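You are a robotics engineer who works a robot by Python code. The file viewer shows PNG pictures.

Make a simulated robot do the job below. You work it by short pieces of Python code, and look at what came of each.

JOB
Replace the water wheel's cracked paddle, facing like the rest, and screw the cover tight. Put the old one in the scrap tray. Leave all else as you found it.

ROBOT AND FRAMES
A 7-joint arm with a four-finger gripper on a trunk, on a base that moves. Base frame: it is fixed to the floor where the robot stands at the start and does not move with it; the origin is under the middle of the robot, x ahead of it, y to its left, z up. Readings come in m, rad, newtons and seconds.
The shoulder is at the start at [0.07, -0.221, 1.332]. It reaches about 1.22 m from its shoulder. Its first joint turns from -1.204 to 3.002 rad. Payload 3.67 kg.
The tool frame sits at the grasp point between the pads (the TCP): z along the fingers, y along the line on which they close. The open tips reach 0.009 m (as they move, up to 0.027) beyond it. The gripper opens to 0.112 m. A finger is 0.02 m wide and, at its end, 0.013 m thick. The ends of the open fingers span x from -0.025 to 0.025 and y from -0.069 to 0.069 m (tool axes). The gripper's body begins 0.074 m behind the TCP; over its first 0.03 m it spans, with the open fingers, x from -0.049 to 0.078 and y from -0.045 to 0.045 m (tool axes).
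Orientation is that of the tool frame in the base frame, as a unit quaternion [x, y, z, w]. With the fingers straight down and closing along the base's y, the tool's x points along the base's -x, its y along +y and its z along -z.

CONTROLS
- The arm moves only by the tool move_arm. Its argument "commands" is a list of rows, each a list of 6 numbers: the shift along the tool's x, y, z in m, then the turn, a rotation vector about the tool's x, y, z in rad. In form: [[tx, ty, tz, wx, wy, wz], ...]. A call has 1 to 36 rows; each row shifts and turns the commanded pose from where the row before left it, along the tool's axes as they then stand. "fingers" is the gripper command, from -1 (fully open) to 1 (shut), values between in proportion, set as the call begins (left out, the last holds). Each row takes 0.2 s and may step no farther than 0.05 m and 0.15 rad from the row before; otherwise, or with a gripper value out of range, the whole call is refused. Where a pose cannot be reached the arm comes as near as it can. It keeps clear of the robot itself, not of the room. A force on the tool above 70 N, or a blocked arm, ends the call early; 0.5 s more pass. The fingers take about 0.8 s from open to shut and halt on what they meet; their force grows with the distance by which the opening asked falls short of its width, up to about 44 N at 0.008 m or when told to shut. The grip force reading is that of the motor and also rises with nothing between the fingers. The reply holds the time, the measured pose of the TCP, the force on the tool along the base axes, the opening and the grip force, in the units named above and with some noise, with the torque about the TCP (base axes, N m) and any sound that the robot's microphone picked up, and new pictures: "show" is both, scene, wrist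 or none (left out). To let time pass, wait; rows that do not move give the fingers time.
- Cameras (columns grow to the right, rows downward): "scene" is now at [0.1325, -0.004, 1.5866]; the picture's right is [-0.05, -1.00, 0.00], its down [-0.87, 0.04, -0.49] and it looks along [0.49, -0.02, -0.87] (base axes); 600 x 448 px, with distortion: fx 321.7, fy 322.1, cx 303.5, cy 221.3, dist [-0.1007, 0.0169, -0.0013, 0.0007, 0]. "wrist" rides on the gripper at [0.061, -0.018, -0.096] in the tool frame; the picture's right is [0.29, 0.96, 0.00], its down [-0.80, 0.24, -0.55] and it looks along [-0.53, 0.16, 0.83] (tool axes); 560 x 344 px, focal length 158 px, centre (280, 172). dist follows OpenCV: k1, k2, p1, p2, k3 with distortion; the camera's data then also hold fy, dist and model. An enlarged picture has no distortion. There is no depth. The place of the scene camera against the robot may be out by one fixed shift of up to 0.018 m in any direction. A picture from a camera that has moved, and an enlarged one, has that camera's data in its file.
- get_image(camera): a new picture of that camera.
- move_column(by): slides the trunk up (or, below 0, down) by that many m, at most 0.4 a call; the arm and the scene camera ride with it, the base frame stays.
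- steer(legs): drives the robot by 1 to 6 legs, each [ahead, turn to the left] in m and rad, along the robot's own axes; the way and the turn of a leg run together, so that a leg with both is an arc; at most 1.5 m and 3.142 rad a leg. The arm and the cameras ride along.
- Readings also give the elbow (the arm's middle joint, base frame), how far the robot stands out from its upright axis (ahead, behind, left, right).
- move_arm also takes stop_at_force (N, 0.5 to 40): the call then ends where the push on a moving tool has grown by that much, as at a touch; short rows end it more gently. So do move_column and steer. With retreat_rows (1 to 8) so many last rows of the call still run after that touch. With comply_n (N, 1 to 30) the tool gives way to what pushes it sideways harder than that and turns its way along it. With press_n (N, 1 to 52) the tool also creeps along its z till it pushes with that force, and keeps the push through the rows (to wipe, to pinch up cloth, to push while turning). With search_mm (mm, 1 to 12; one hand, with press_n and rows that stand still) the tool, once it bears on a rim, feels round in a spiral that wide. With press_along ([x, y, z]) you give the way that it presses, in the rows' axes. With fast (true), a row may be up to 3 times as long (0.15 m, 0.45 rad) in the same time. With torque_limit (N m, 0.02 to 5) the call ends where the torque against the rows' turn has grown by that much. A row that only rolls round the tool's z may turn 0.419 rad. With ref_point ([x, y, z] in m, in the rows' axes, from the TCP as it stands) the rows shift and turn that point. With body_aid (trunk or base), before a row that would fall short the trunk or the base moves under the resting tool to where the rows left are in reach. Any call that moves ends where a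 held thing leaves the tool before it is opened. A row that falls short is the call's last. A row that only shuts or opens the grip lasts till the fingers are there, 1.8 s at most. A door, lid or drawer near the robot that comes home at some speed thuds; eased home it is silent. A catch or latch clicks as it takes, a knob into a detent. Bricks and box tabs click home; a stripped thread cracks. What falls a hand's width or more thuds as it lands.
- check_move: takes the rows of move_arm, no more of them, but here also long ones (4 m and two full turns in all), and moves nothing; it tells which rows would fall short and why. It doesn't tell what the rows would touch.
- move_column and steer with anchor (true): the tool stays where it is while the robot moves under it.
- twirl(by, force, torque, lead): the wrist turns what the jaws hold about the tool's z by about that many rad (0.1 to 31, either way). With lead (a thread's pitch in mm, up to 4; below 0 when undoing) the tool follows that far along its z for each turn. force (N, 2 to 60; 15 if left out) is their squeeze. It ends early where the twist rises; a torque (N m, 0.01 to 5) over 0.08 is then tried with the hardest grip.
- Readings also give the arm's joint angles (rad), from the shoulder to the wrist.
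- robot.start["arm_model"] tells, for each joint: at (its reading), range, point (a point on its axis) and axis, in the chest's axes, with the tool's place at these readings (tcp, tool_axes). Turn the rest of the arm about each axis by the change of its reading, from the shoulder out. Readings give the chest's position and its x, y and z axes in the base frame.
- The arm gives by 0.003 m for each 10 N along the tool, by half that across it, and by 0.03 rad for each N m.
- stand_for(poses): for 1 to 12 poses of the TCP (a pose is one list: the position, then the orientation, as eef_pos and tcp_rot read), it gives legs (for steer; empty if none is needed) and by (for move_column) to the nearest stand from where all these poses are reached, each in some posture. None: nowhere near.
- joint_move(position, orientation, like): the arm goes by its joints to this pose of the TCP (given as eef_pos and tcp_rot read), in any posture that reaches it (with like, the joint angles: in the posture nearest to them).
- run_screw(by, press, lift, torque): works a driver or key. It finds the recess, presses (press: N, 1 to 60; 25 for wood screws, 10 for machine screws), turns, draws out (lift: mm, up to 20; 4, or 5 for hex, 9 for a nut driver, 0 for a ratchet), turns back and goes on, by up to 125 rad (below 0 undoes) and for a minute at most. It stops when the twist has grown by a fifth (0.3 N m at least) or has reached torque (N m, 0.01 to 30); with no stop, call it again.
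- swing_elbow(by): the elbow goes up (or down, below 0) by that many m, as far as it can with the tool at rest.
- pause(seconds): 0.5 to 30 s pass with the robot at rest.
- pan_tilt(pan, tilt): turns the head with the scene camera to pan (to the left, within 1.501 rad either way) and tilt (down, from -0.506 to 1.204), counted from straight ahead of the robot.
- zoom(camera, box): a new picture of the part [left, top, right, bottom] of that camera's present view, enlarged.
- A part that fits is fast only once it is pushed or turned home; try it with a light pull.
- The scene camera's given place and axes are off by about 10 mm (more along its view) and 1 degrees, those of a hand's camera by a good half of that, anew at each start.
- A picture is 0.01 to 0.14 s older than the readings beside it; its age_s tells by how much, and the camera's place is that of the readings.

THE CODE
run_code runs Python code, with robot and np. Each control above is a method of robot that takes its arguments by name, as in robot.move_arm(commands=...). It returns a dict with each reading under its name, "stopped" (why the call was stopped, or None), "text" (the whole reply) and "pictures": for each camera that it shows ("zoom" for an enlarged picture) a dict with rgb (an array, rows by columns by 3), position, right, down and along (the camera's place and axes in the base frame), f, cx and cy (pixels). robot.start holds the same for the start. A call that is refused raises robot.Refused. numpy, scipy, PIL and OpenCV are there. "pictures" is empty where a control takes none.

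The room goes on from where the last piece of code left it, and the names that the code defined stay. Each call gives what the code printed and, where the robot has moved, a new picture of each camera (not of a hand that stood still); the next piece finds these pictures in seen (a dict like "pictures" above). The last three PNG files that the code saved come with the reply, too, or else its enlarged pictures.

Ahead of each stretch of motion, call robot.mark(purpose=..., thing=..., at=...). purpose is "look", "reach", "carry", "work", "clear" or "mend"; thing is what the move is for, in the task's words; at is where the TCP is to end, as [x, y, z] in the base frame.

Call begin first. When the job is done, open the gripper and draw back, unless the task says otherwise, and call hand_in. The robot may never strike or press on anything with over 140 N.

Request:
begin()

```text
The code runs in /workdir/runs/start0.
time: 0.0
eef_pos: [0.3843, 0.2151, 1.0394]
tcp_rot: [-0.001, 1.0, 0.0, 0.0]
force: [0.4, -0.3, -0.4]
moment: [0.01, 0.0, 0.01]
gripper_width: 0.1121
grip_force: 0.0
joint angles: [2.358, -0.291, 0.934, 2.147, -1.059, -0.538, 1.873]
elbow: [0.4292, -0.0455, 1.6631]
trunk travel left (down, up): [-0.78, 0.06]
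robot x, y, heading: [-0.0005, 0.0001, -0.003]
stands out: [0.52, 0.28, 0.3, 0.305]
chest position: [0.0001, 0.0001, 1.3306]
chest axes: [[1.0, 0.0, -0.0001], [0.0, 1.0, 0.0], [0.0001, 0.0, 1.0]]
head pan, tilt: [-0.049, 1.056]
at 0 s; pictures: scene, wrist
```

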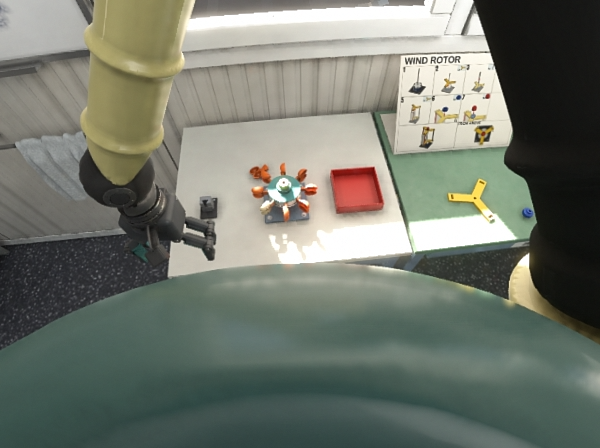

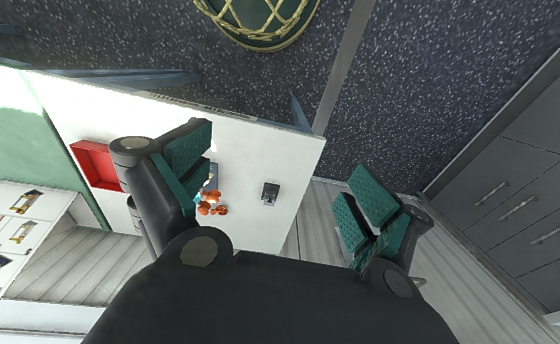

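```python
print(robot.start.keys())
for k,v in robot.start.items():
    if k not in ('pictures','text'): print(k, v)
for k,v in robot.start['pictures'].items():
    print(k, {a:b for a,b in v.items() if a!='rgb'})
z1=robot.zoom(camera='scene', box=[240,150,330,230])
z2=robot.zoom(camera='scene', box=[170,150,400,270])
z3=robot.zoom(camera='scene', box=[180,185,240,230])
print({a:b for a,b in z1['pictures']['zoom'].items() if a!='rgb'}, z1['pictures']['zoom']['rgb'].shape)
```

```text
dict_keys(['stopped', 'text', 'time', 'eef_pos', 'tcp_rot', 'force', 'moment', 'gripper_width', 'grip_force', 'joint angles', 'elbow', 'trunk travel left (down, up)', 'robot x, y, heading', 'stands out', 'chest position', 'chest axes', 'head pan, tilt', 'pictures', 'arm_model'])
stopped None
time 0.0
eef_pos [0.3843, 0.2151, 1.0394]
tcp_rot [-0.001, 1.0, 0.0, 0.0]
force [0.4, -0.3, -0.4]
moment [0.01, 0.0, 0.01]
gripper_width 0.1121
grip_force 0.0
joint angles [2.358, -0.291, 0.934, 2.147, -1.059, -0.538, 1.873]
elbow [0.4292, -0.0455, 1.6631]
trunk travel left (down, up) [-0.78, 0.06]
robot x, y, heading [-0.0005, 0.0001, -0.003]
stands out [0.52, 0.28, 0.3, 0.305]
chest position [0.0001, 0.0001, 1.3306]
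chest axes [[1.0, 0.0, -0.0001], [0.0, 1.0, 0.0], [0.0001, 0.0, 1.0]]
head pan, tilt [-0.049, 1.056]
arm_model {'at': [2.35759, -0.29112, 0.93445, 2.1471, -1.05941, -0.53826, 1.87204], 'range': [[-1.15192, 2.96706], [-0.40143, 2.56563], [-2.56563, 2.56563], [0.03491, 2.51327], [-2.86234, 2.86234], [-2.00713, 2.00713], [-3.00197, 3.00197]], 'point': [[0.0698, -0.1361, 0.0001], [0.0698, -0.2214, 0.0001], [0.1753, -0.1767, 0.1059], [0.4309, -0.044, 0.3316], [0.4334, 0.0553, 0.2089], [0.3837, 0.2151, -0.0714], [0.3837, 0.2151, -0.1264]], 'axis': [[0.0, -1.0, 0.0], [0.7082, 0.0, -0.706], [0.6763, 0.2871, 0.6784], [-0.69, 0.5693, 0.447], [-0.1523, 0.4895, -0.8586], [0.9548, 0.2973, 0.0002], [0.0002, 0.0001, -1.0]], 'slides': [False, False, False, False, False, False, False], 'tcp': [0.3837, 0.2151, -0.2929], 'tool_axes': [[-1.0, -0.0007, -0.0002], [-0.0007, 1.0, 0.0001], [0.0002, 0.0001, -1.0]]}
scene {'position': array([ 0.1325, -0.004 ,  1.5866]), 'right': array([-0.0483, -0.9988,  0.    ]), 'down': array([-0.8697,  0.0421, -0.4918]), 'along': array([ 0.4912, -0.0237, -0.8707]), 'f': 321.7, 'cx': 303.5, 'cy': 221.3, 'fy': 322.1, 'dist': array([-0.1007,  0.0169, -0.0013,  0.0007,  0.    ]), 'model': 'radial', 'age_s': 0.034}
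wrist {'position': array([0.3219, 0.1969, 1.1336]), 'right': array([-2.894e-01,  9.572e-01,  4.000e-04]), 'down': array([0.7971, 0.2408, 0.5538]), 'along': array([ 0.53  ,  0.1606, -0.8326]), 'f': 157.7, 'cx': 280.0, 'cy': 172.0, 'age_s': 0.031}
{'position': array([ 0.1325, -0.004 ,  1.5866]), 'right': array([-0.0483, -0.9988,  0.    ]), 'down': array([-0.8697,  0.0421, -0.4918]), 'along': array([ 0.4912, -0.0237, -0.8707]), 'f': 1784.4, 'cx': 403.9, 'cy': 398.4, 'age_s': 0.034} (447, 600, 3)
at 0 s; pictures: 002_zoom.png, 003_zoom.png, 004_zoom.png
```

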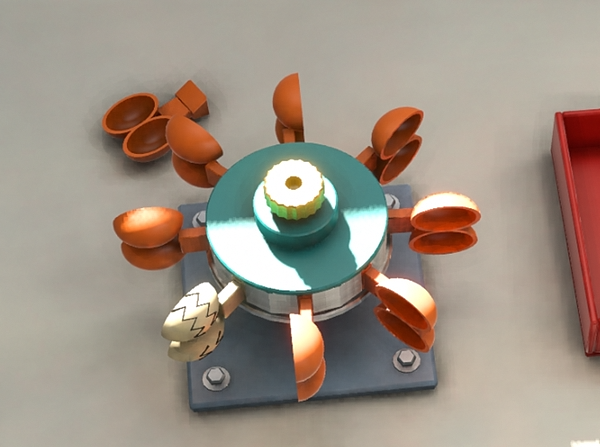

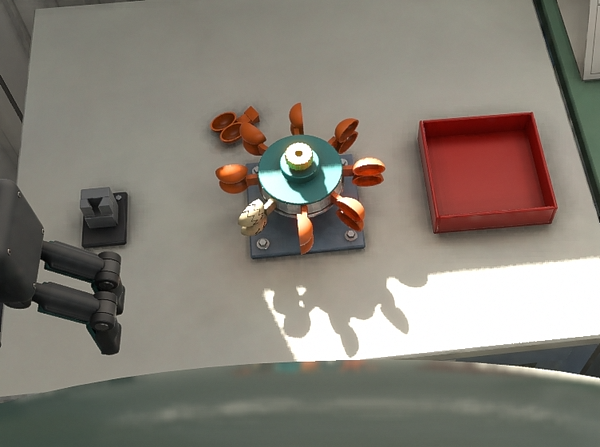

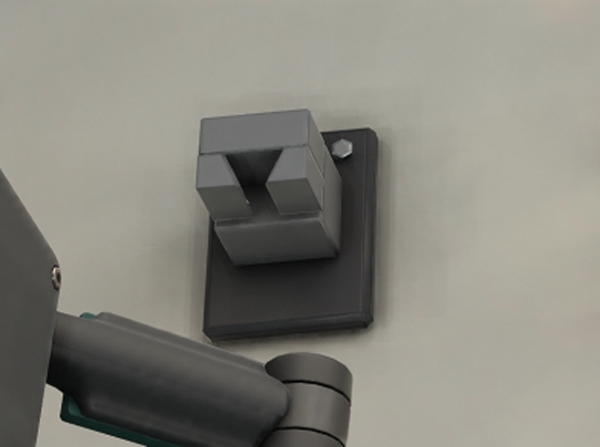

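```python
from PIL import Image
import cv2
def zs(name, box, cam='scene'):
    z=robot.zoom(camera=cam, box=box)['pictures']['zoom']
    return z
Z={}
Z['spare']=zs('a',[244,156,284,186])
Z['crack']=zs('a',[255,190,295,220])
Z['hub']=zs('a',[262,168,308,202])
for k,z in Z.items(): print(k,{a:b for a,b in z.items() if a!='rgb'})
```

```text
spare {'position': array([ 0.1325, -0.004 ,  1.5866]), 'right': array([-0.0483, -0.9988,  0.    ]), 'down': array([-0.8697,  0.0421, -0.4918]), 'along': array([ 0.4912, -0.0237, -0.8707]), 'f': 4338.5, 'cx': 835.4, 'cy': 904.4, 'age_s': 0.034}
crack {'position': array([ 0.1325, -0.004 ,  1.5866]), 'right': array([-0.0483, -0.9988,  0.    ]), 'down': array([-0.8697,  0.0421, -0.4918]), 'along': array([ 0.4912, -0.0237, -0.8707]), 'f': 4338.5, 'cx': 685.4, 'cy': 443.5, 'age_s': 0.034}
hub {'position': array([ 0.1325, -0.004 ,  1.5866]), 'right': array([-0.0483, -0.9988,  0.    ]), 'down': array([-0.8697,  0.0421, -0.4918]), 'along': array([ 0.4912, -0.0237, -0.8707]), 'f': 4178.5, 'cx': 540.9, 'cy': 696.0, 'age_s': 0.034}
at 0 s; pictures: 005_zoom.png, 006_zoom.png, 007_zoom.png
```

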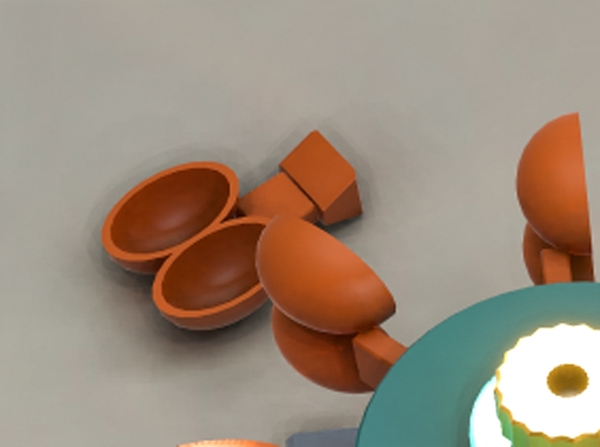

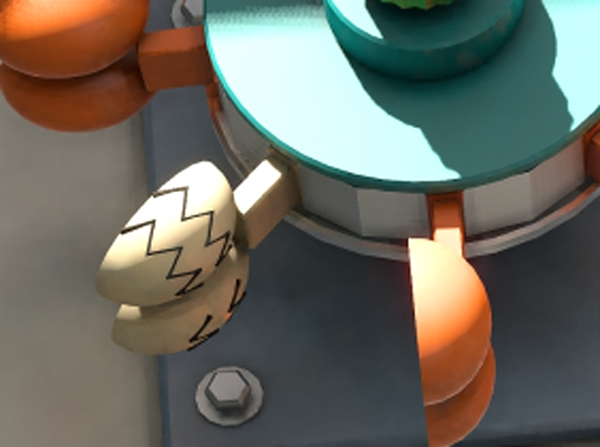

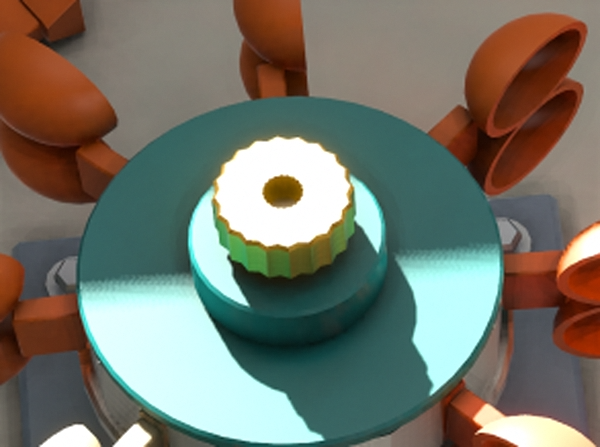

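```python
from scipy.spatial.transform import Rotation as Rot
np.set_printoptions(precision=4, suppress=True, linewidth=150)
def ray(p,u,v):
    if 'dist' in p and p.get('dist') is not None:
        K=np.array([[p['f'],0,p['cx']],[0,p.get('fy',p['f']),p['cy']],[0,0,1]])
        x,y=cv2.undistortPoints(np.array([[[u,v]]],float),K,np.array(p['dist'],float))[0,0]
    else:
        x=(u-p['cx'])/p['f']; y=(v-p['cy'])/p['f']
    d=np.array(p['along'])+x*np.array(p['right'])+y*np.array(p['down'])
    return np.array(p['position'],float), d/np.linalg.norm(d)
def atz(p,u,v,z):
    o,d=ray(p,u,v); return o+d*(z-o[2])/d[2]
def tri(obs):
    A=np.zeros((3,3));b=np.zeros(3);R=[]
    for p,u,v in obs:
        o,d=ray(p,u,v);M=np.eye(3)-np.outer(d,d);A+=M;b+=M@o;R.append((o,M))
    X=np.linalg.solve(A,b)
    return X,[round(float(np.linalg.norm(M@(X-o))),4) for o,M in R]
def proj(p,X):
    X=np.atleast_2d(X)-np.array(p['position'])
    x=X@np.array(p['right']);y=X@np.array(p['down']);z=X@np.array(p['along'])
    x=x/z;y=y/z
    if 'dist' in p and p.get('dist') is not None:
        k1,k2,p1,p2,k3=p['dist'];r2=x*x+y*y;c=1+k1*r2+k2*r2*r2+k3*r2**3
        x,y=x*c+2*p1*x*y+p2*(r2+2*x*x), y*c+p1*(r2+2*y*y)+2*p2*x*y
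    return np.c_[x*p['f']+p['cx'], y*p.get('fy',p['f'])+p['cy']]
Z['s_all']=z2['pictures']['zoom']; Z['s_wheel']=z1['pictures']['zoom']; Z['s_holder']=z3['pictures']['zoom']
Z['w_holder']=zs('a',[230,165,324,223],'wrist')
Z['w_spare']=zs('a',[165,160,259,218],'wrist')
Z['w_all']=zs('a',[160,110,350,260],'wrist')
for k in ['w_holder','w_spare','w_all']: print(k,{a:b for a,b in Z[k].items() if a!='rgb'},Z[k]['rgb'].shape)
```

```text
w_holder {'position': array([0.3219, 0.1969, 1.1336]), 'right': array([-0.2894,  0.9572,  0.0004]), 'down': array([0.7971, 0.2408, 0.5538]), 'along': array([ 0.53  ,  0.1606, -0.8326]), 'f': 935.3, 'cx': 297.8, 'cy': 41.5, 'age_s': 0.031} (344, 560, 3)
w_spare {'position': array([0.3219, 0.1969, 1.1336]), 'right': array([-0.2894,  0.9572,  0.0004]), 'down': array([0.7971, 0.2408, 0.5538]), 'along': array([ 0.53  ,  0.1606, -0.8326]), 'f': 935.3, 'cx': 683.3, 'cy': 71.2, 'age_s': 0.031} (344, 560, 3)
w_all {'position': array([0.3219, 0.1969, 1.1336]), 'right': array([-0.2894,  0.9572,  0.0004]), 'down': array([0.7971, 0.2408, 0.5538]), 'along': array([ 0.53  ,  0.1606, -0.8326]), 'f': 361.6, 'cx': 337.3, 'cy': 142.2, 'age_s': 0.031} (344, 560, 3)
at 0 s; pictures: 008_zoom.png, 009_zoom.png, 010_zoom.png
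```

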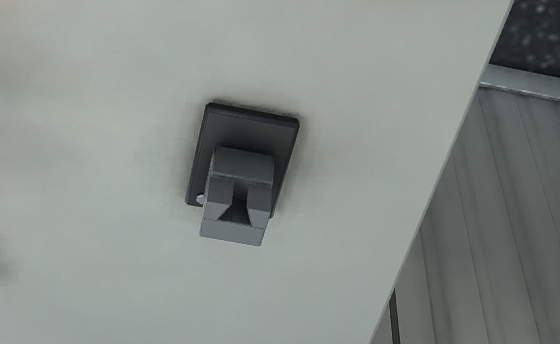

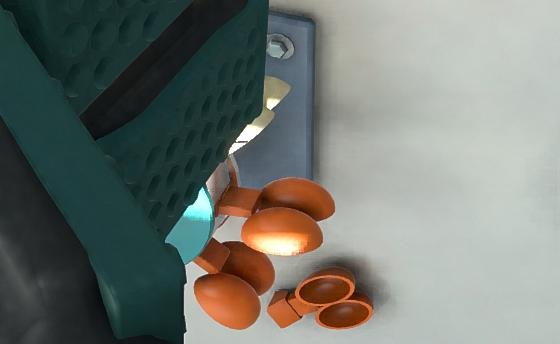

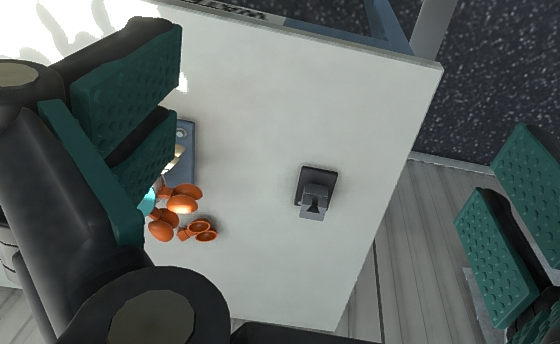

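```python
S0=robot.start['pictures']['scene']; W0=robot.start['pictures']['wrist']
pts={
'holder bolt':[(Z['s_holder'],342,148),(Z['w_holder'],200,198)],
'holder top far L':[(Z['s_holder'],201,119),(Z['w_holder'],261,246)],
'holder top far R':[(Z['s_holder'],309,109),(Z['w_holder'],199,236)],
'holder base nearL':[(Z['s_holder'],204,334),(Z['w_holder'],299,122)],
'holder base nearR':[(Z['s_holder'],372,319),(Z['w_holder'],208,104)],
'plate bolt NL':[(Z['s_wheel'],216,376),(Z['w_spare'],276,45)],
'table corner':[(S0,168,277),(Z['w_all'],443,68)],
'table far corner':[(Z['s_all'],35,9),(Z['w_all'],335,330)],
'spare cup far':[(Z['spare'],171,211),(Z['w_spare'],345,314)],
'spare cup near':[(Z['spare'],218,267),(Z['w_spare'],325,289)],
}
for k,o in pts.items(): print(k,*tri(o))
```

```text
holder bolt [0.713  0.256  0.7198] [0.0034, 0.0034]
holder top far L [0.7037 0.2921 0.7556] [0.002, 0.002]
holder top far R [0.7017 0.256  0.7607] [0.0025, 0.0025]
holder base nearL [0.6556 0.3006 0.6997] [0.0034, 0.0034]
holder base nearR [0.6547 0.2449 0.7051] [0.0037, 0.0037]
plate bolt NL [0.6269 0.0739 0.7339] [0.0054, 0.0054]
table corner [0.4008 0.3064 0.8686] [0.0, 0.0]
table far corner [1.0644 0.416  0.7056] [0.0004, 0.0004]
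spare cup far [0.8199 0.1264 0.7289] [0.0031, 0.0031]
spare cup near [0.7985 0.1133 0.7318] [0.004, 0.004]
at 0 s; pictures: none, as the robot has not moved
```

```python
zt=0.71
for n,(u,v) in {'tbl far L':(35,9),'tbl L mid':(15,230),'tbl near R':(598,341),'tbl near mid':(400,360),'tbl far R':(535,0),'tray NL':(436,232),'tray NR':(552,224),'plate NL':(250,258),'plate NR':(367,251),'plate FR':(353,155)}.items():
    print(n, atz(Z['s_all'],u,v,zt))
print('corner by wrist', atz(Z['w_all'],443,68,zt), atz(Z['w_all'],335,330,zt), atz(Z['w_all'],180,3,zt))
for n,(u,v) in {'tray top FL':(419,121),'FR':(533,112),'NR':(557,207),'NL':(435,217)}.items(): print(n, atz(Z['s_all'],u,v,0.74))
for z in (0.78,0.8,0.82,0.84): print('nut top',atz(Z['hub'],283,191,z),'cover',atz(Z['hub'],291,272,z))
print('w cups', tri([(Z['s_wheel'],147,222),(Z['w_spare'],282,234)]))
print('bolts', [atz(Z['s_wheel'],u,v,0.725) for u,v in [(216,376),(406,358),(203,217),(390,201)]])
am=robot.start['arm_model']
def fk(q,chest=None):
    T=np.eye(4);pts=[]
    for i in range(7):
        a=np.array(am['axis'][i]);a/=np.linalg.norm(a);p=np.array(am['point'][i])
        pts.append((T@np.r_[p,1])[:3])
        R=Rot.from_rotvec(a*(q[i]-am['at'][i])).as_matrix();M=np.eye(4);M[:3,:3]=R;M[:3,3]=p-R@p;T=T@M
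    E=np.eye(4);E[:3,:3]=np.array(am['tool_axes']).T;E[:3,3]=am['tcp']
    return T@E,np.array(pts)
print(fk(am['at']))
```

```text
tbl far L [1.0596 0.4135 0.71  ]
tbl L mid [0.6794 0.3856 0.71  ]
tbl near R [ 0.4964 -0.3082  0.71  ]
tbl near mid [ 0.4841 -0.0784  0.71  ]
tbl far R [ 1.0424 -0.3224  0.71  ]
tray NL [ 0.6513 -0.1363  0.71  ]
tray NR [ 0.6559 -0.2819  0.71  ]
plate NL [0.6255 0.0937 0.71  ]
plate NR [ 0.6284 -0.0492  0.71  ]
plate FR [ 0.7737 -0.0394  0.71  ]
corner by wrist [0.4481 0.372  0.71  ] [1.0571 0.4142 0.71  ] [0.4633 0.0558 0.71  ]
tray top FL [ 0.8018 -0.1265  0.74  ]
FR [ 0.8094 -0.2766  0.74  ]
NR [ 0.6618 -0.2826  0.74  ]
NL [ 0.6547 -0.1327  0.74  ]
nut top [0.7283 0.0287 0.78  ] cover [0.7048 0.0272 0.78  ]
nut top [0.7136 0.0279 0.8   ] cover [0.6906 0.0264 0.8   ]
nut top [0.6988 0.027  0.82  ] cover [0.6764 0.0257 0.82  ]
nut top [0.684  0.0262 0.84  ] cover [0.6622 0.0249 0.84  ]
w cups (array([0.6873, 0.1042, 0.7993]), [0.0045, 0.0045])
bolts [array([0.638 , 0.0767, 0.725 ]), array([ 0.6445, -0.0299,  0.725 ]), array([0.7467, 0.0847, 0.725 ]), array([ 0.7529, -0.0257,  0.725 ])]
(array([[-1.    , -0.0007,  0.0002,  0.3837],
       [-0.0007,  1.    ,  0.0001,  0.2151],
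       [-0.0002,  0.0001, -1.    , -0.2929],
       [ 0.    ,  0.    ,  0.    ,  1.    ]]), array([[ 0.0698, -0.1361,  0.0001],
       [ 0.0698, -0.2214,  0.0001],
       [ 0.1753, -0.1767,  0.1059],
       [ 0.4309, -0.044 ,  0.3316],
       [ 0.4334,  0.0553,  0.2089],
       [ 0.3837,  0.2151, -0.0714],
       [ 0.3837,  0.2151, -0.1264]]))
at 0 s; pictures: none, as the robot has not moved
```

```python
from scipy.spatial.transform import Slerp
import pickle
last=robot.start
def pose(r=None):
    r=r or last
    return np.array(r['eef_pos'],float), Rot.from_quat(r['tcp_rot'])
def Rdown(yaw):  # yaw 0: tool x = -base x
    return Rot.from_euler('z',yaw)*Rot.from_matrix(np.diag([-1.,1,-1]))
def rows_from(P,Rs):
    rows=[]
    for i in range(1,len(P)):
        rows.append(list(map(float,np.r_[Rs[i-1].inv().apply(P[i]-P[i-1]),(Rs[i-1].inv()*Rs[i]).as_rotvec()])))
    return rows
def path(wps,step=0.04,rstep=0.13,start=None,blend=0.03,ease=True):
    p0,R0=start or pose()
    P=[p0]+[np.array(w[0],float) for w in wps]; Rs=[R0]
    for w in wps: Rs.append(w[1] if w[1] is not None else Rs[-1])
    c=[max(np.linalg.norm(P[i+1]-P[i])/step,(Rs[i].inv()*Rs[i+1]).magnitude()/rstep,1e-4) for i in range(len(P)-1)]
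    s=np.r_[0,np.cumsum(c)];L=s[-1];P=np.array(P)
    sl=Slerp(s,Rot.concatenate(Rs))
    n=int(np.ceil(L+(1.2 if ease else 0)));n=max(n,1)
    w=np.ones(n)
    if ease and n>=3: w[0]=0.5;w[-1]=0.4
    t=np.r_[0,np.cumsum(w)]/w.sum()*L;t[-1]=L;t=np.clip(t,0,L)
    b=blend/step
    out=[]
    for x in t:
        h=min(b,x,L-x);xs=np.linspace(x-h,x+h,21)
        out.append([np.interp(xs,s,P[:,k]).mean() for k in range(3)])
    return np.array(out),[sl(x) for x in t]
LOG=[]
def rep(r):
    global last
    last=r;LOG.append({k:v for k,v in r.items() if k!='pictures'})
    p,R=pose(r)
    print('t',r['time'],'pos',p,'z',R.as_matrix()[:,2],'x',R.as_matrix()[:,0],'F',r['force'],'M',r['moment'],'w',r['gripper_width'],'gf',r['grip_force'],'stop',r['stopped'],'q',r['joint angles'])
    return r
def go(wps,step=0.04,rstep=0.13,start=None,blend=0.03,ease=True,check=False,**kw):
    P,Rs=path(wps,step,rstep,start,blend,ease);rows=rows_from(P,Rs)
    if check:
        print(len(rows),robot.check_move(commands=rows)['text']);return rows
    return rep(robot.move_arm(commands=rows,**kw))
def save(name,img): Image.fromarray(np.asarray(img,np.uint8)).save(name)
tgt=[0.59,0.09,0.94]
go([(tgt,Rdown(0))],check=True)
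robot.mark(purpose='reach',thing='cover nut',at=tgt)
r=go([(tgt,Rdown(0))],show='both')
print(r['text'])
V1=r['pictures']
```

```text
8 every row is in reach
t 2.1 pos [0.591  0.0879 0.9375] z [-0.002  0.002 -1.   ] x [-1.    -0.002  0.002] F [0.9, 0.3, -0.9] M [0.01, 0.01, 0.03] w 0.1121 gf 0.0 stop None q [2.086, -0.056, 0.616, 1.932, -1.168, -0.55, 1.485]
time: 2.1
eef_pos: [0.591, 0.0879, 0.9375]
tcp_rot: [-0.001, 1.0, 0.001, -0.001]
force: [0.9, 0.3, -0.9]
moment: [0.01, 0.01, 0.03]
gripper_width: 0.1121
grip_force: 0.0
joint angles: [2.086, -0.056, 0.616, 1.932, -1.168, -0.55, 1.485]
elbow: [0.5365, -0.1705, 1.5595]
joints allow a turn about the tool's z of: [1.92, -4.538]
trunk travel left (down, up): [-0.78, 0.06]
robot x, y, heading: [-0.0005, 0.0001, -0.003]
stands out: [0.65, 0.28, 0.3, 0.3]
chest position: [-0.0, -0.0003, 1.3311]
chest axes: [[1.0, 0.0001, -0.0001], [-0.0001, 1.0, 0.0003], [0.0001, -0.0003, 1.0]]
head pan, tilt: [-0.049, 1.056]
at 2 s; pictures: scene, wrist
```

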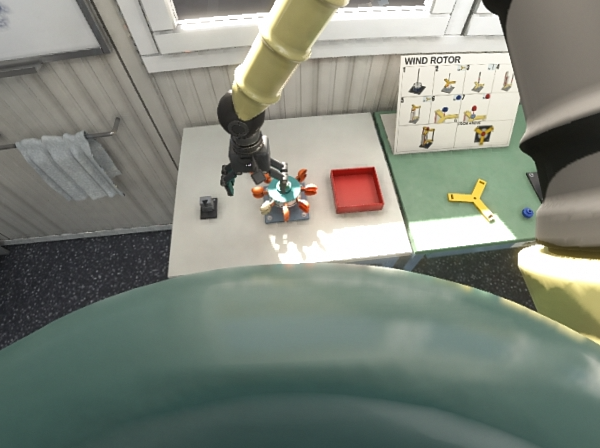

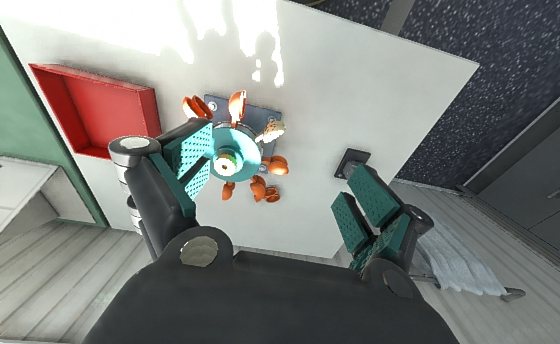

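```python
Z['v1_a']=zs('a',[200,85,294,143],'wrist')
Z['v1_b']=zs('a',[200,125,294,183],'wrist')
Z['v1_c']=zs('a',[210,155,304,213],'wrist')
Z['v1_h']=zs('a',[305,135,399,193],'wrist')
Z['v1_t']=zs('a',[20,55,200,170],'wrist')
Z['v1_sg']=zs('a',[200,110,320,200],'scene')
PV={'v1':pose()}
def up(z,k=2):
    return cv2.resize(z['rgb'] if isinstance(z,dict) else z,None,fx=k,fy=k,interpolation=cv2.INTER_CUBIC)
save('a.png',np.vstack([up(Z['v1_a']),up(Z['v1_b'])]))
save('b.png',np.vstack([up(Z['v1_c']),up(Z['v1_h'])]))
save('c.png',up(Z['v1_sg']))
```

```text
at 2 s; pictures: a.png, b.png, c.png
```

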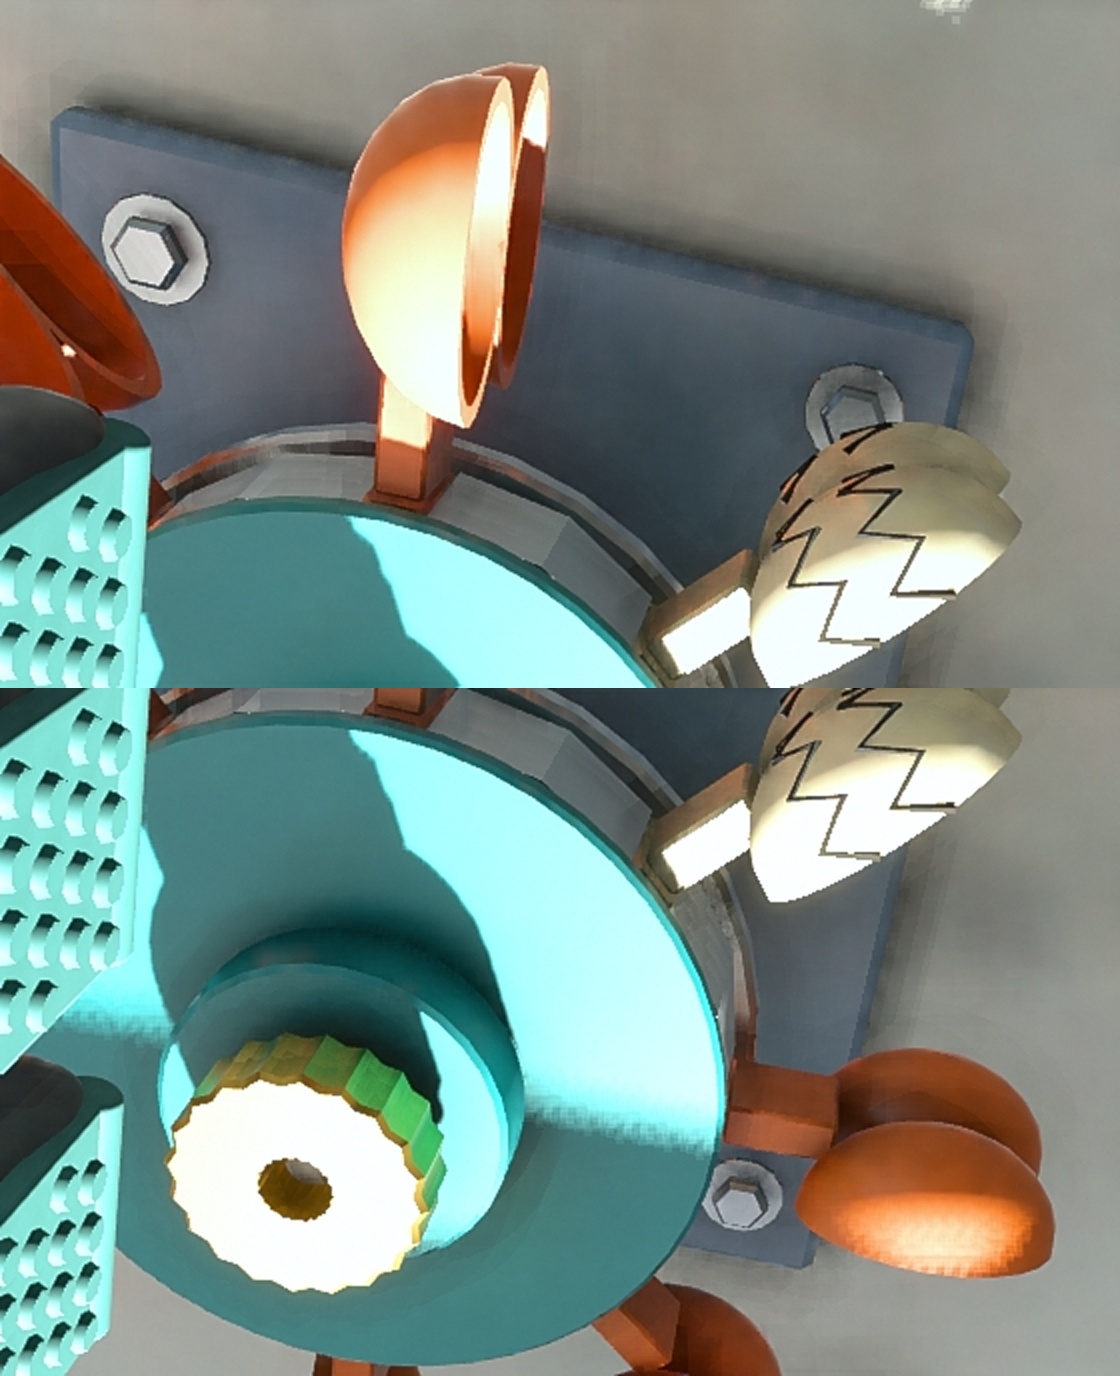

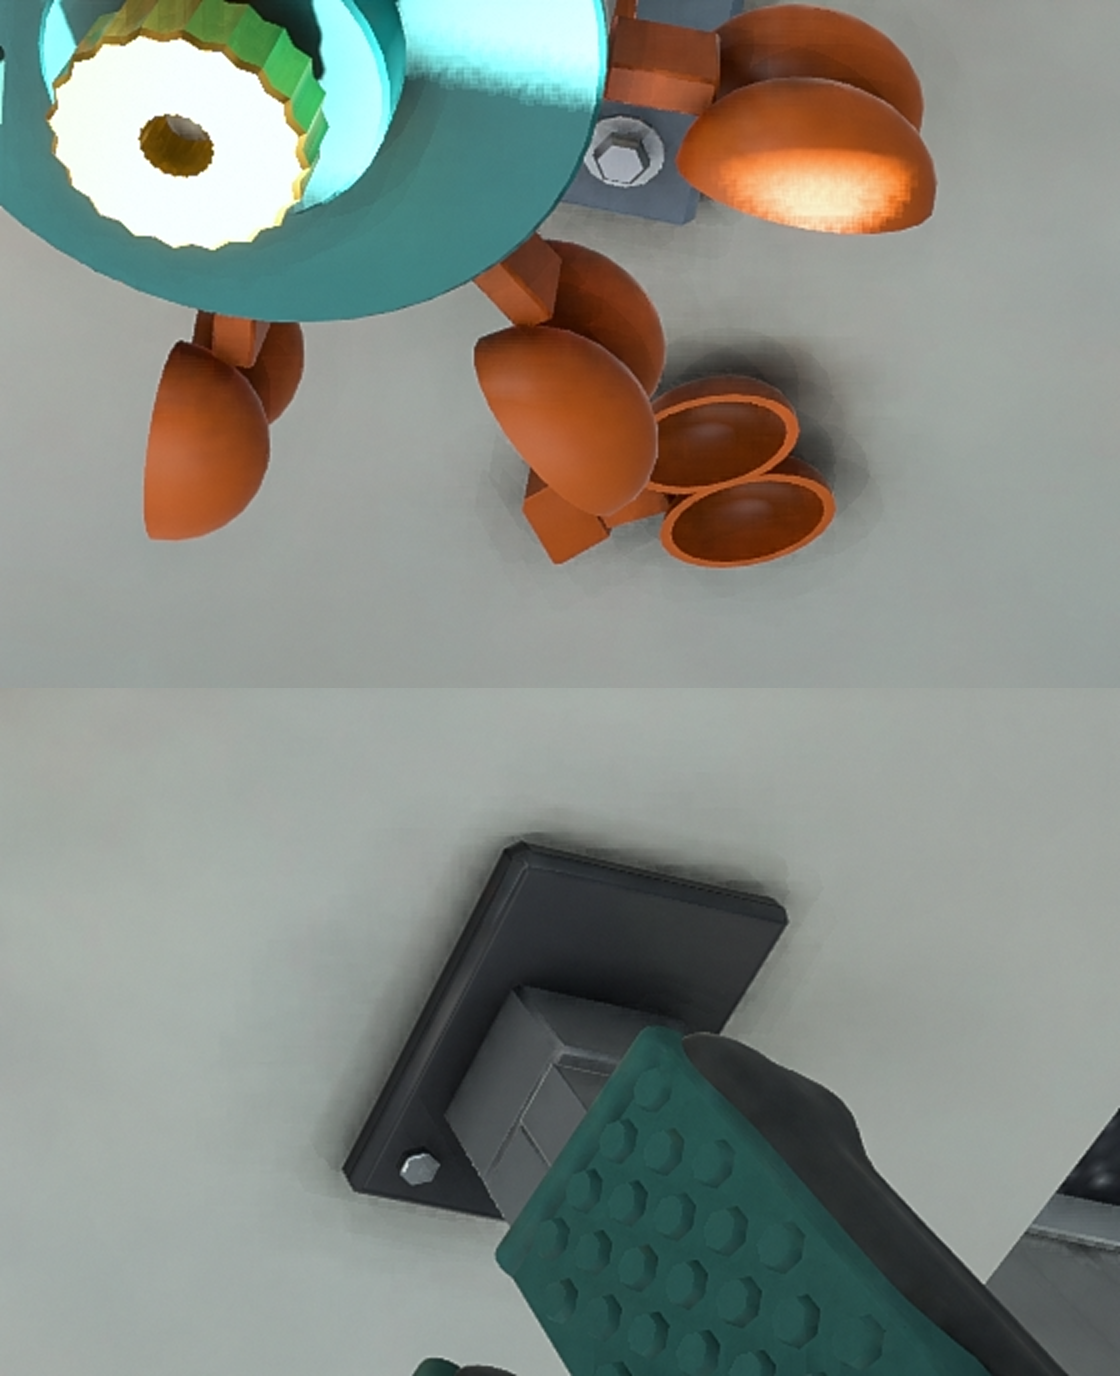

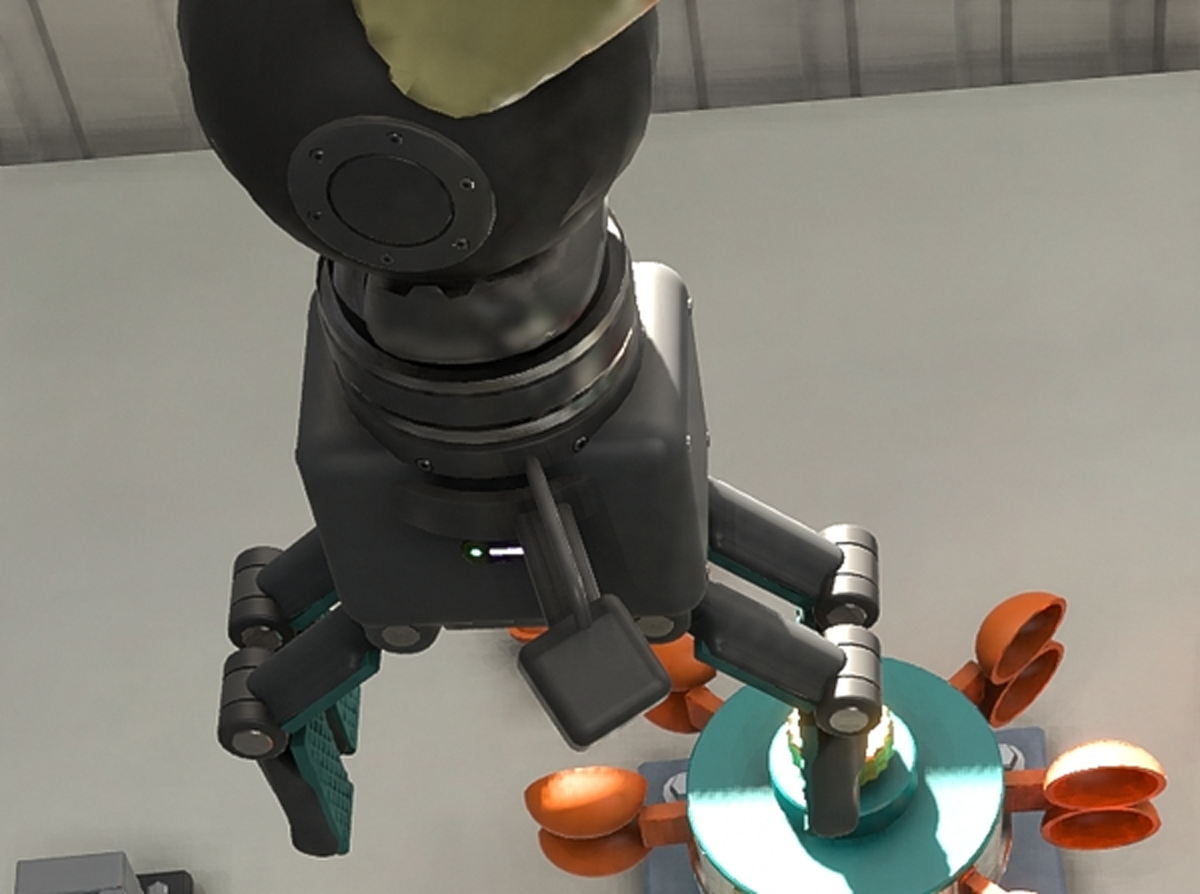

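```python
from scipy.optimize import least_squares
for k in ['v1_a','v1_b','v1_c','v1_h']: print(k,Z[k]['position'],Z[k]['along'],Z[k]['f'])
def iswrist(p): return p['position'][2]<1.25 and not p.get('scene',False)
def corr(p,c):
    # c: 6 vector, shift and turn in the camera's own axes
    M=np.c_[p['right'],p['down'],p['along']];U,_,Vt=np.linalg.svd(M);M=U@Vt
    M2=M@Rot.from_rotvec(c[3:6]).as_matrix()
    q=dict(p);q['position']=np.array(p['position'])+M@c[:3];q['right'],q['down'],q['along']=M2.T
    return q
OBS={
'hbolt':[('s_holder',342,148),('w_holder',200,198),('v1_h',210.5,240)],
'htopFL':[('s_holder',201,119),('w_holder',261,246)],
'htopFR':[('s_holder',309,109),('w_holder',199,236)],
'hblockNR':[('s_holder',336,257),('v1_h',257.5,150)],
'boltNL':[('s_wheel',216,375),('crack',228,384),('w_spare',276,47),('v1_a',426.5,207)],
'boltNR':[('s_wheel',406,356),('v1_a',70.5,127.5)],
'nut':[('hub',283,191),('v1_b',148,250.5),('v1_c',88,73)],
'cupF':[('spare',171,211),('w_spare',345,314),('v1_c',374,260)],
'cupN':[('spare',220,267),('w_spare',325,289),('v1_c',359,221.5)],
'rootEF':[('spare',316,130),('w_spare',281,329),('v1_c',279,281.5)],
'rootEN':[('spare',356,176),('w_spare',267,309),('v1_c',262,255)],
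'rootNF':[('spare',280,167),('w_spare',301,318),('v1_c',304.5,267.5)],
}
CAL={'w':np.zeros(6),'s':np.zeros(6)}
def cam(k): 
    p=Z[k] if isinstance(k,str) else k
    return corr(p,CAL['w'] if iswrist(p) else CAL['s'])
def ba(OBS,verbose=True):
    names=list(OBS);X0=[tri([(cam(k),u,v) for k,u,v in OBS[n]])[0] for n in names]
    def res(x):
        cw,cs=x[:6],x[6:12];out=[cw[:3]/0.004,cw[3:]/0.008,cs[:3]/0.009,cs[3:]/0.014]
        for i,n in enumerate(names):
            for k,u,v in OBS[n]:
                p=Z[k];w=iswrist(p);q=corr(p,cw if w else cs)
                sig=np.hypot(1.0,p['f']*(0.0012 if w else 0.0004))
                out.append((proj(q,x[12+3*i:15+3*i])[0]-[u,v])/sig)
        return np.concatenate(out)
    s=least_squares(res,np.r_[CAL['w'],CAL['s'],np.concatenate(X0)],x_scale=0.001)
    CAL['w'],CAL['s']=s.x[:6],s.x[6:12];C=np.linalg.inv(s.jac.T@s.jac);sd=np.sqrt(np.diag(C))
    PT={n:s.x[12+3*i:15+3*i] for i,n in enumerate(names)}
    if verbose:
        print('cost',2*s.cost,'n',len(s.fun));print('w',CAL['w'],sd[:6]);print('s',CAL['s'],sd[6:12])
        for i,n in enumerate(names): print(n,PT[n],sd[12+3*i:15+3*i],[np.round(proj(cam(k),PT[n])[0]-[u,v],1).tolist() for k,u,v in OBS[n]])
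    return PT
PT=ba(OBS)
```

```text
v1_a [0.53   0.071  1.0331] [ 0.5291  0.161  -0.8332] 935.3
v1_b [0.53   0.071  1.0331] [ 0.5291  0.161  -0.8332] 935.3
v1_c [0.53   0.071  1.0331] [ 0.5291  0.161  -0.8332] 935.3
v1_h [0.53   0.071  1.0331] [ 0.5291  0.161  -0.8332] 935.3
cost 24.164396491896905 n 78
w [ 0.0002  0.0021 -0.0023 -0.0016 -0.0026 -0.0066] [0.0038 0.0037 0.0037 0.0049 0.0046 0.0046]
s [ 0.0018  0.0093  0.0128  0.0015 -0.009  -0.0067] [0.0061 0.0049 0.0052 0.0045 0.0063 0.0053]
hbolt [0.6765 0.2494 0.7603] [0.0042 0.0045 0.0046] [[2.3, -0.9], [2.4, -0.0], [1.0, -0.1]]
htopFL [0.6598 0.2795 0.8025] [0.0049 0.0046 0.0056] [[0.0, 0.0], [0.0, 0.0]]
htopFR [0.6621 0.2479 0.8026] [0.0047 0.0045 0.0053] [[-0.1, -0.1], [-0.2, -0.2]]
hblockNR [0.6419 0.2507 0.7521] [0.0042 0.0046 0.0049] [[-0.5, -0.9], [-0.3, -1.0]]
boltNL [0.6078 0.0788 0.7607] [0.004  0.0042 0.0047] [[-0.0, -0.1], [0.4, 2.5], [-1.5, 0.8], [0.7, 1.3]]
boltNR [ 0.6158 -0.0217  0.7605] [0.0039 0.0041 0.0049] [[0.4, -0.5], [0.4, -0.3]]
nut [0.6611 0.032  0.8549] [0.0045 0.0039 0.0052] [[-0.0, 0.2], [-0.4, 0.3], [0.3, -0.2]]
cupF [0.7826 0.1299 0.7626] [0.0048 0.0044 0.0056] [[-0.0, 0.0], [-0.1, -0.4], [0.0, 0.3]]
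cupN [0.7634 0.1178 0.7648] [0.0047 0.0043 0.0056] [[-1.5, 1.6], [0.6, 1.0], [-2.1, 0.3]]
rootEF [0.803  0.096  0.7656] [0.0051 0.0043 0.0058] [[-0.5, 0.7], [0.2, -0.6], [-0.8, 1.0]]
rootEN [0.7904 0.0865 0.7644] [0.005  0.0042 0.0058] [[-0.9, -1.8], [-0.4, 0.4], [-0.1, -2.1]]
rootNF [0.7969 0.1049 0.7602] [0.005  0.0043 0.0058] [[0.0, -0.5], [-0.3, -0.4], [0.3, -0.2]]
at 2 s; pictures: none, as the robot has not moved
```

```python
Z['v1_fl']=zs('a',[140,105,280,205],'wrist')
Z['v1_fr']=zs('a',[300,150,450,270],'wrist')
p1,R1=pose()
def draw(k,curves,scale=2,col=(255,0,255),img=None,dots=False):
    q=cam(k);im=up(Z[k] if isinstance(k,str) else k,scale).copy() if img is None else img
    for c in curves:
        uv=(proj(q,np.array(c))+0.5)*scale-0.5
        if len(uv)==1 or dots:
            for a in uv: cv2.circle(im,tuple(np.round(a*16).astype(int)),32,col,-1,cv2.LINE_AA,4)
        else: cv2.polylines(im,[np.round(np.clip(uv,-1e4,1e4)*16).astype(np.int32)],False,col,1,cv2.LINE_AA,4)
    return im
def padcurves(p,R,w,zt=0.009):
    C=[]
    for sy in (-1,1):
        for sx in (-1,1):
            c=np.array([[sx*0.005,sy*w/2,zt-0.035],[sx*0.005,sy*w/2,zt],[sx*0.025,sy*w/2,zt],[sx*0.025,sy*w/2,zt-0.035]])
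            C.append(p+R.apply(c))
    return C
C=padcurves(p1,R1,0.1121)
save('a.png',draw('v1_fl',C));save('b.png',draw('v1_fr',C));save('c.png',draw('v1_sg',C))
```

```text
at 2 s; pictures: a.png, b.png, c.png
```

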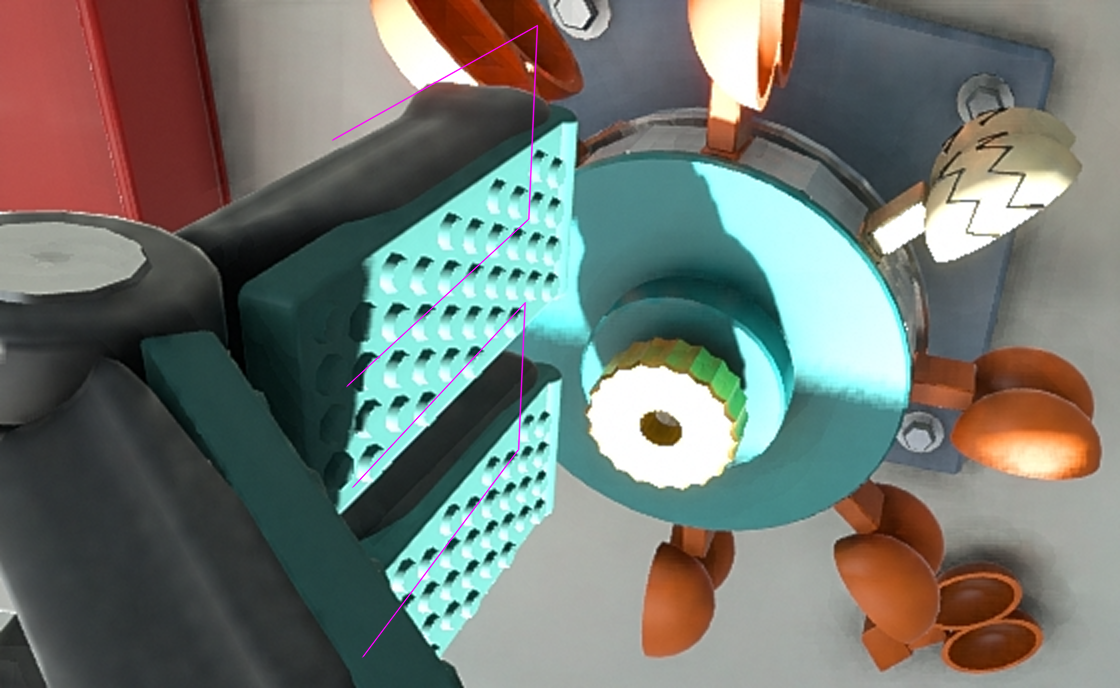

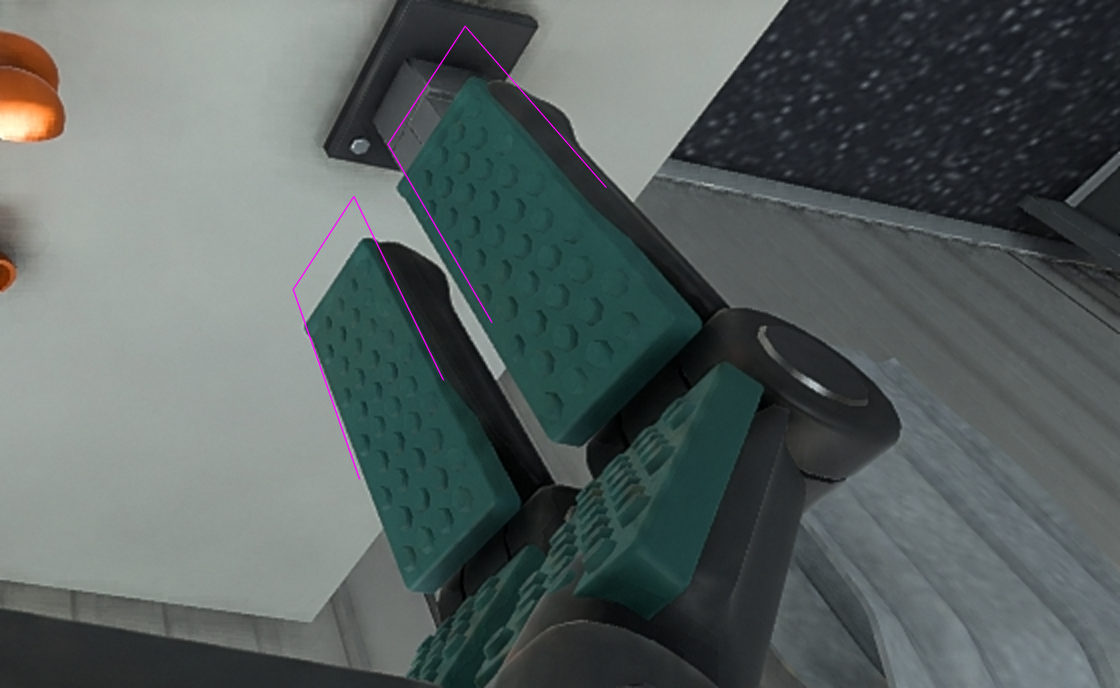

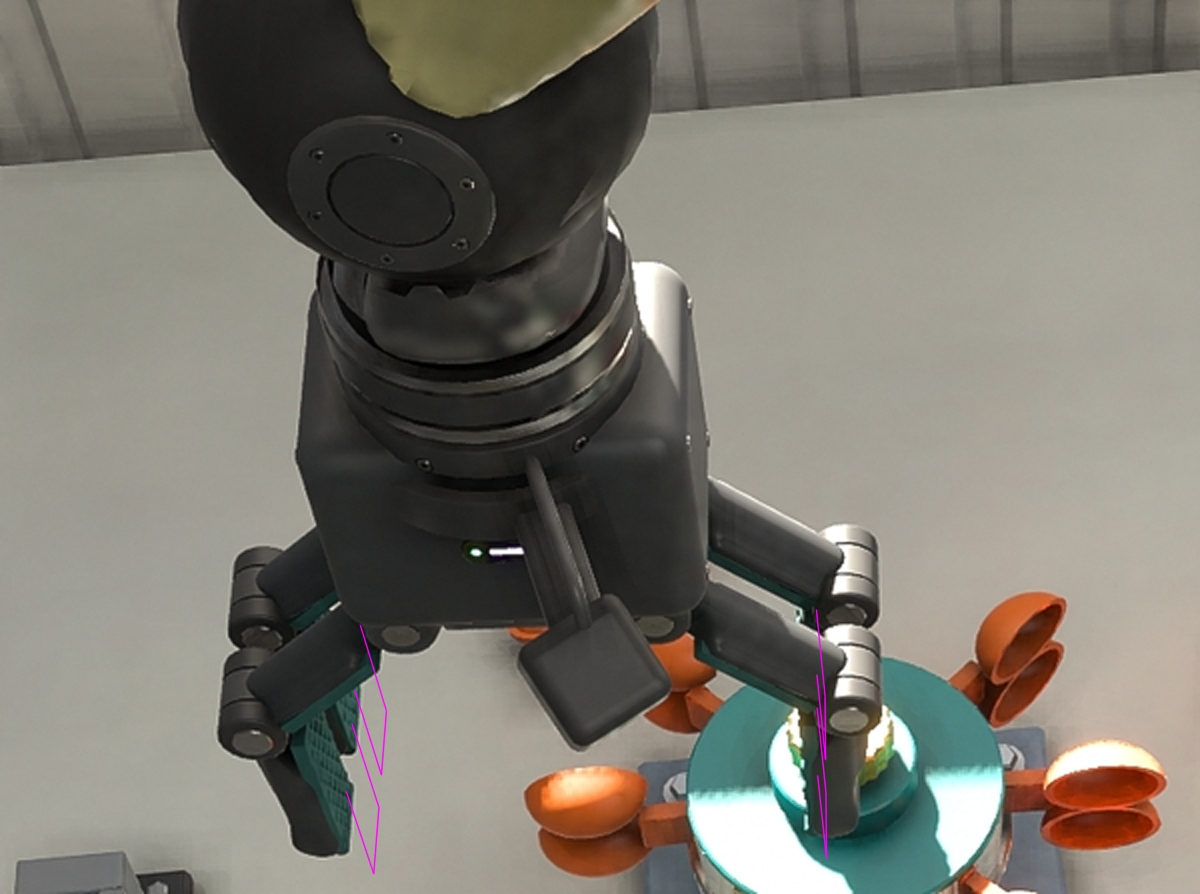

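```python
KP=[] # (picture, TCP pose, sx, edge(+1 outer,-1 inner), sy, u, v, sigma)
for (sx,e),uv in zip([(1,1),(1,-1),(-1,-1),(-1,1)],[(577,122),(567,297),(560,378),(552,512)]): KP.append(('v1_fl',(p1,R1),sx,e,-1,uv[0]/2,uv[1]/2,1.5))
for (sx,e),uv in zip([(1,1),(1,-1),(-1,-1),(-1,1)],[(470,80),(398,187),(362,240),(305,327)]): KP.append(('v1_fr',(p1,R1),sx,e,1,uv[0]/2,uv[1]/2,1.5))
KP+=[('v1_sg',(p1,R1),1,1,1,347/2,853/2,1.5),('v1_sg',(p1,R1),1,-1,1,353/2,790/2,2.5),('v1_sg',(p1,R1),-1,-1,1,356/2,752/2,2),('v1_sg',(p1,R1),1,1,-1,811/2,833/2,1.5)]
G0=np.array([0.015,0.0097,0.009,0.056]);GS=np.array([0.0004,0.0005,0.0007,0.0005])
def ba(OBS,verbose=True):
    names=list(OBS);X0=[tri([(cam(k),u,v) for k,u,v in OBS[n]])[0] for n in names]
    def kp(x):
        cw,cs,g=x[:6],x[6:12],x[12:16];out=[]
        for k,(p,R),sx,e,sy,u,v,sg in KP:
            X=p+R.apply([sx*(g[0]+e*g[1]),sy*g[3],g[2]])
            out.append((proj(corr(Z[k],cw if iswrist(Z[k]) else cs),X)[0]-[u,v])/sg)
        return out
    def res(x):
        cw,cs=x[:6],x[6:12];out=[cw[:3]/0.005,cw[3:]/0.009,cs[:3]/0.011,cs[3:]/0.016,(x[12:16]-G0)/GS]+kp(x)
        for i,n in enumerate(names):
            for k,u,v in OBS[n]:
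                p=Z[k];w=iswrist(p);q=corr(p,cw if w else cs)
                sig=np.hypot(1.0,p['f']*(0.0012 if w else 0.0004))
                out.append((proj(q,x[16+3*i:19+3*i])[0]-[u,v])/sig)
        return np.concatenate(out)
    s=least_squares(res,np.r_[CAL['w'],CAL['s'],G0,np.concatenate(X0)],x_scale=0.001)
    CAL['w'],CAL['s']=s.x[:6],s.x[6:12];C=np.linalg.inv(s.jac.T@s.jac);sd=np.sqrt(np.diag(C))
    PT={n:s.x[16+3*i:19+3*i] for i,n in enumerate(names)}
    if verbose:
        print('cost',2*s.cost,'n',len(s.fun));print('w',CAL['w'],sd[:6]);print('s',CAL['s'],sd[6:12]);print('g',s.x[12:16],np.round(kp(s.x),1).tolist())
        for i,n in enumerate(names): print(n,PT[n],sd[16+3*i:19+3*i],[np.round(proj(cam(k),PT[n])[0]-[u,v],1).tolist() for k,u,v in OBS[n]])
    return PT
PT=ba(OBS)
```

```text
cost 35.97622761256988 n 106
w [-0.0021 -0.0062 -0.0067 -0.0086 -0.0057 -0.0005] [0.0006 0.0005 0.001  0.0025 0.0037 0.002 ]
s [ 0.0067  0.0177  0.0168  0.0046 -0.0102  0.0011] [0.0035 0.0028 0.0039 0.0033 0.0039 0.0027]
g [0.0152 0.0098 0.0089 0.0565] [[-0.4, -0.3], [-0.4, -0.5], [0.4, 0.0], [0.6, -0.4], [0.3, 0.4], [-0.2, 0.7], [0.0, 0.3], [-0.3, -0.4], [0.8, -0.2], [0.3, -0.5], [0.2, 0.2], [-1.1, -0.1]]
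hbolt [0.6701 0.2429 0.7629] [0.0012 0.0014 0.0019] [[2.0, -0.6], [2.1, 0.2], [0.8, -0.0]]
htopFL [0.6551 0.2733 0.8031] [0.0029 0.0017 0.0038] [[-0.2, -0.1], [-0.2, -0.3]]
htopFR [0.6567 0.2417 0.8036] [0.0026 0.0015 0.0034] [[-0.2, -0.2], [-0.2, -0.3]]
hblockNR [0.6356 0.2441 0.7551] [0.0013 0.0016 0.0024] [[-0.4, -0.7], [-0.2, -0.8]]
boltNL [0.6004 0.074  0.7633] [0.0009 0.0007 0.0022] [[0.1, 0.1], [0.8, 2.9], [-0.9, 2.3], [0.5, 0.9]]
boltNR [ 0.6078 -0.0255  0.7627] [0.001  0.0009 0.0026] [[0.4, -0.5], [0.4, -0.3]]
nut [0.6528 0.027  0.8561] [0.0017 0.0005 0.0025] [[-0.0, 0.8], [-0.4, 0.5], [0.3, 0.0]]
cupF [0.7731 0.1234 0.767 ] [0.0025 0.0012 0.0031] [[0.1, -0.2], [-0.2, -0.4], [0.2, 0.1]]
cupN [0.7541 0.1116 0.769 ] [0.0024 0.0011 0.0031] [[-1.4, 1.4], [0.6, 1.1], [-1.9, 0.1]]
rootEF [0.7925 0.0897 0.7704] [0.0027 0.001  0.0032] [[-0.5, 0.5], [0.1, -0.7], [-0.7, 0.8]]
rootEN [0.78   0.0804 0.7692] [0.0026 0.0009 0.0032] [[-1.0, -2.0], [-0.5, 0.4], [-0.1, -2.3]]
rootNF [0.7867 0.0985 0.765 ] [0.0027 0.0011 0.0033] [[0.0, -0.7], [-0.4, -0.4], [0.5, -0.4]]
at 2 s; pictures: none, as the robot has not moved
```

```python
tgt=[0.653,0.027,0.895]
robot.mark(purpose='reach',thing='cover nut',at=tgt)
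r=go([(tgt,Rdown(0))],step=0.03,show='none')
def grid(prefix,boxes,camn='wrist'):
    for i,b in enumerate(boxes): Z[f'{prefix}{i}']=zs('a',b,camn)
    return [f'{prefix}{i}' for i in range(len(boxes))]
Z['v2']=robot.get_image(camera='wrist')['pictures']['wrist']
print(proj(cam('v2'),np.array([PT[n] for n in PT])),list(PT))
Z['v2_all']=zs('a',[170,60,390,240],'wrist')
save('a.png',up(Z['v2_all']))
```

```text
t 3.6 pos [0.6512 0.0286 0.8965] z [-0.002  0.002 -1.   ] x [-1.    -0.002  0.002] F [0.5, 0.2, -0.2] M [-0.01, 0.01, -0.03] w 0.1121 gf 0.1 stop None q [1.997, 0.037, 0.55, 1.831, -1.176, -0.557, 1.332]
[[395.9155 168.9904]
 [435.556  180.2813]
 [417.9092 176.4162]
 [407.7983 150.0917]
 [325.5327  97.0487]
 [251.4605  78.5096]
 [280.7161 153.4704]
 [310.0975 197.5103]
 [308.3497 189.7319]
 [290.717  201.9822]
 [288.2222 196.0562]
 [295.7199 198.9536]] ['hbolt', 'htopFL', 'htopFR', 'hblockNR', 'boltNL', 'boltNR', 'nut', 'cupF', 'cupN', 'rootEF', 'rootEN', 'rootNF']
at 4 s; pictures: scene, wrist, a.png
```

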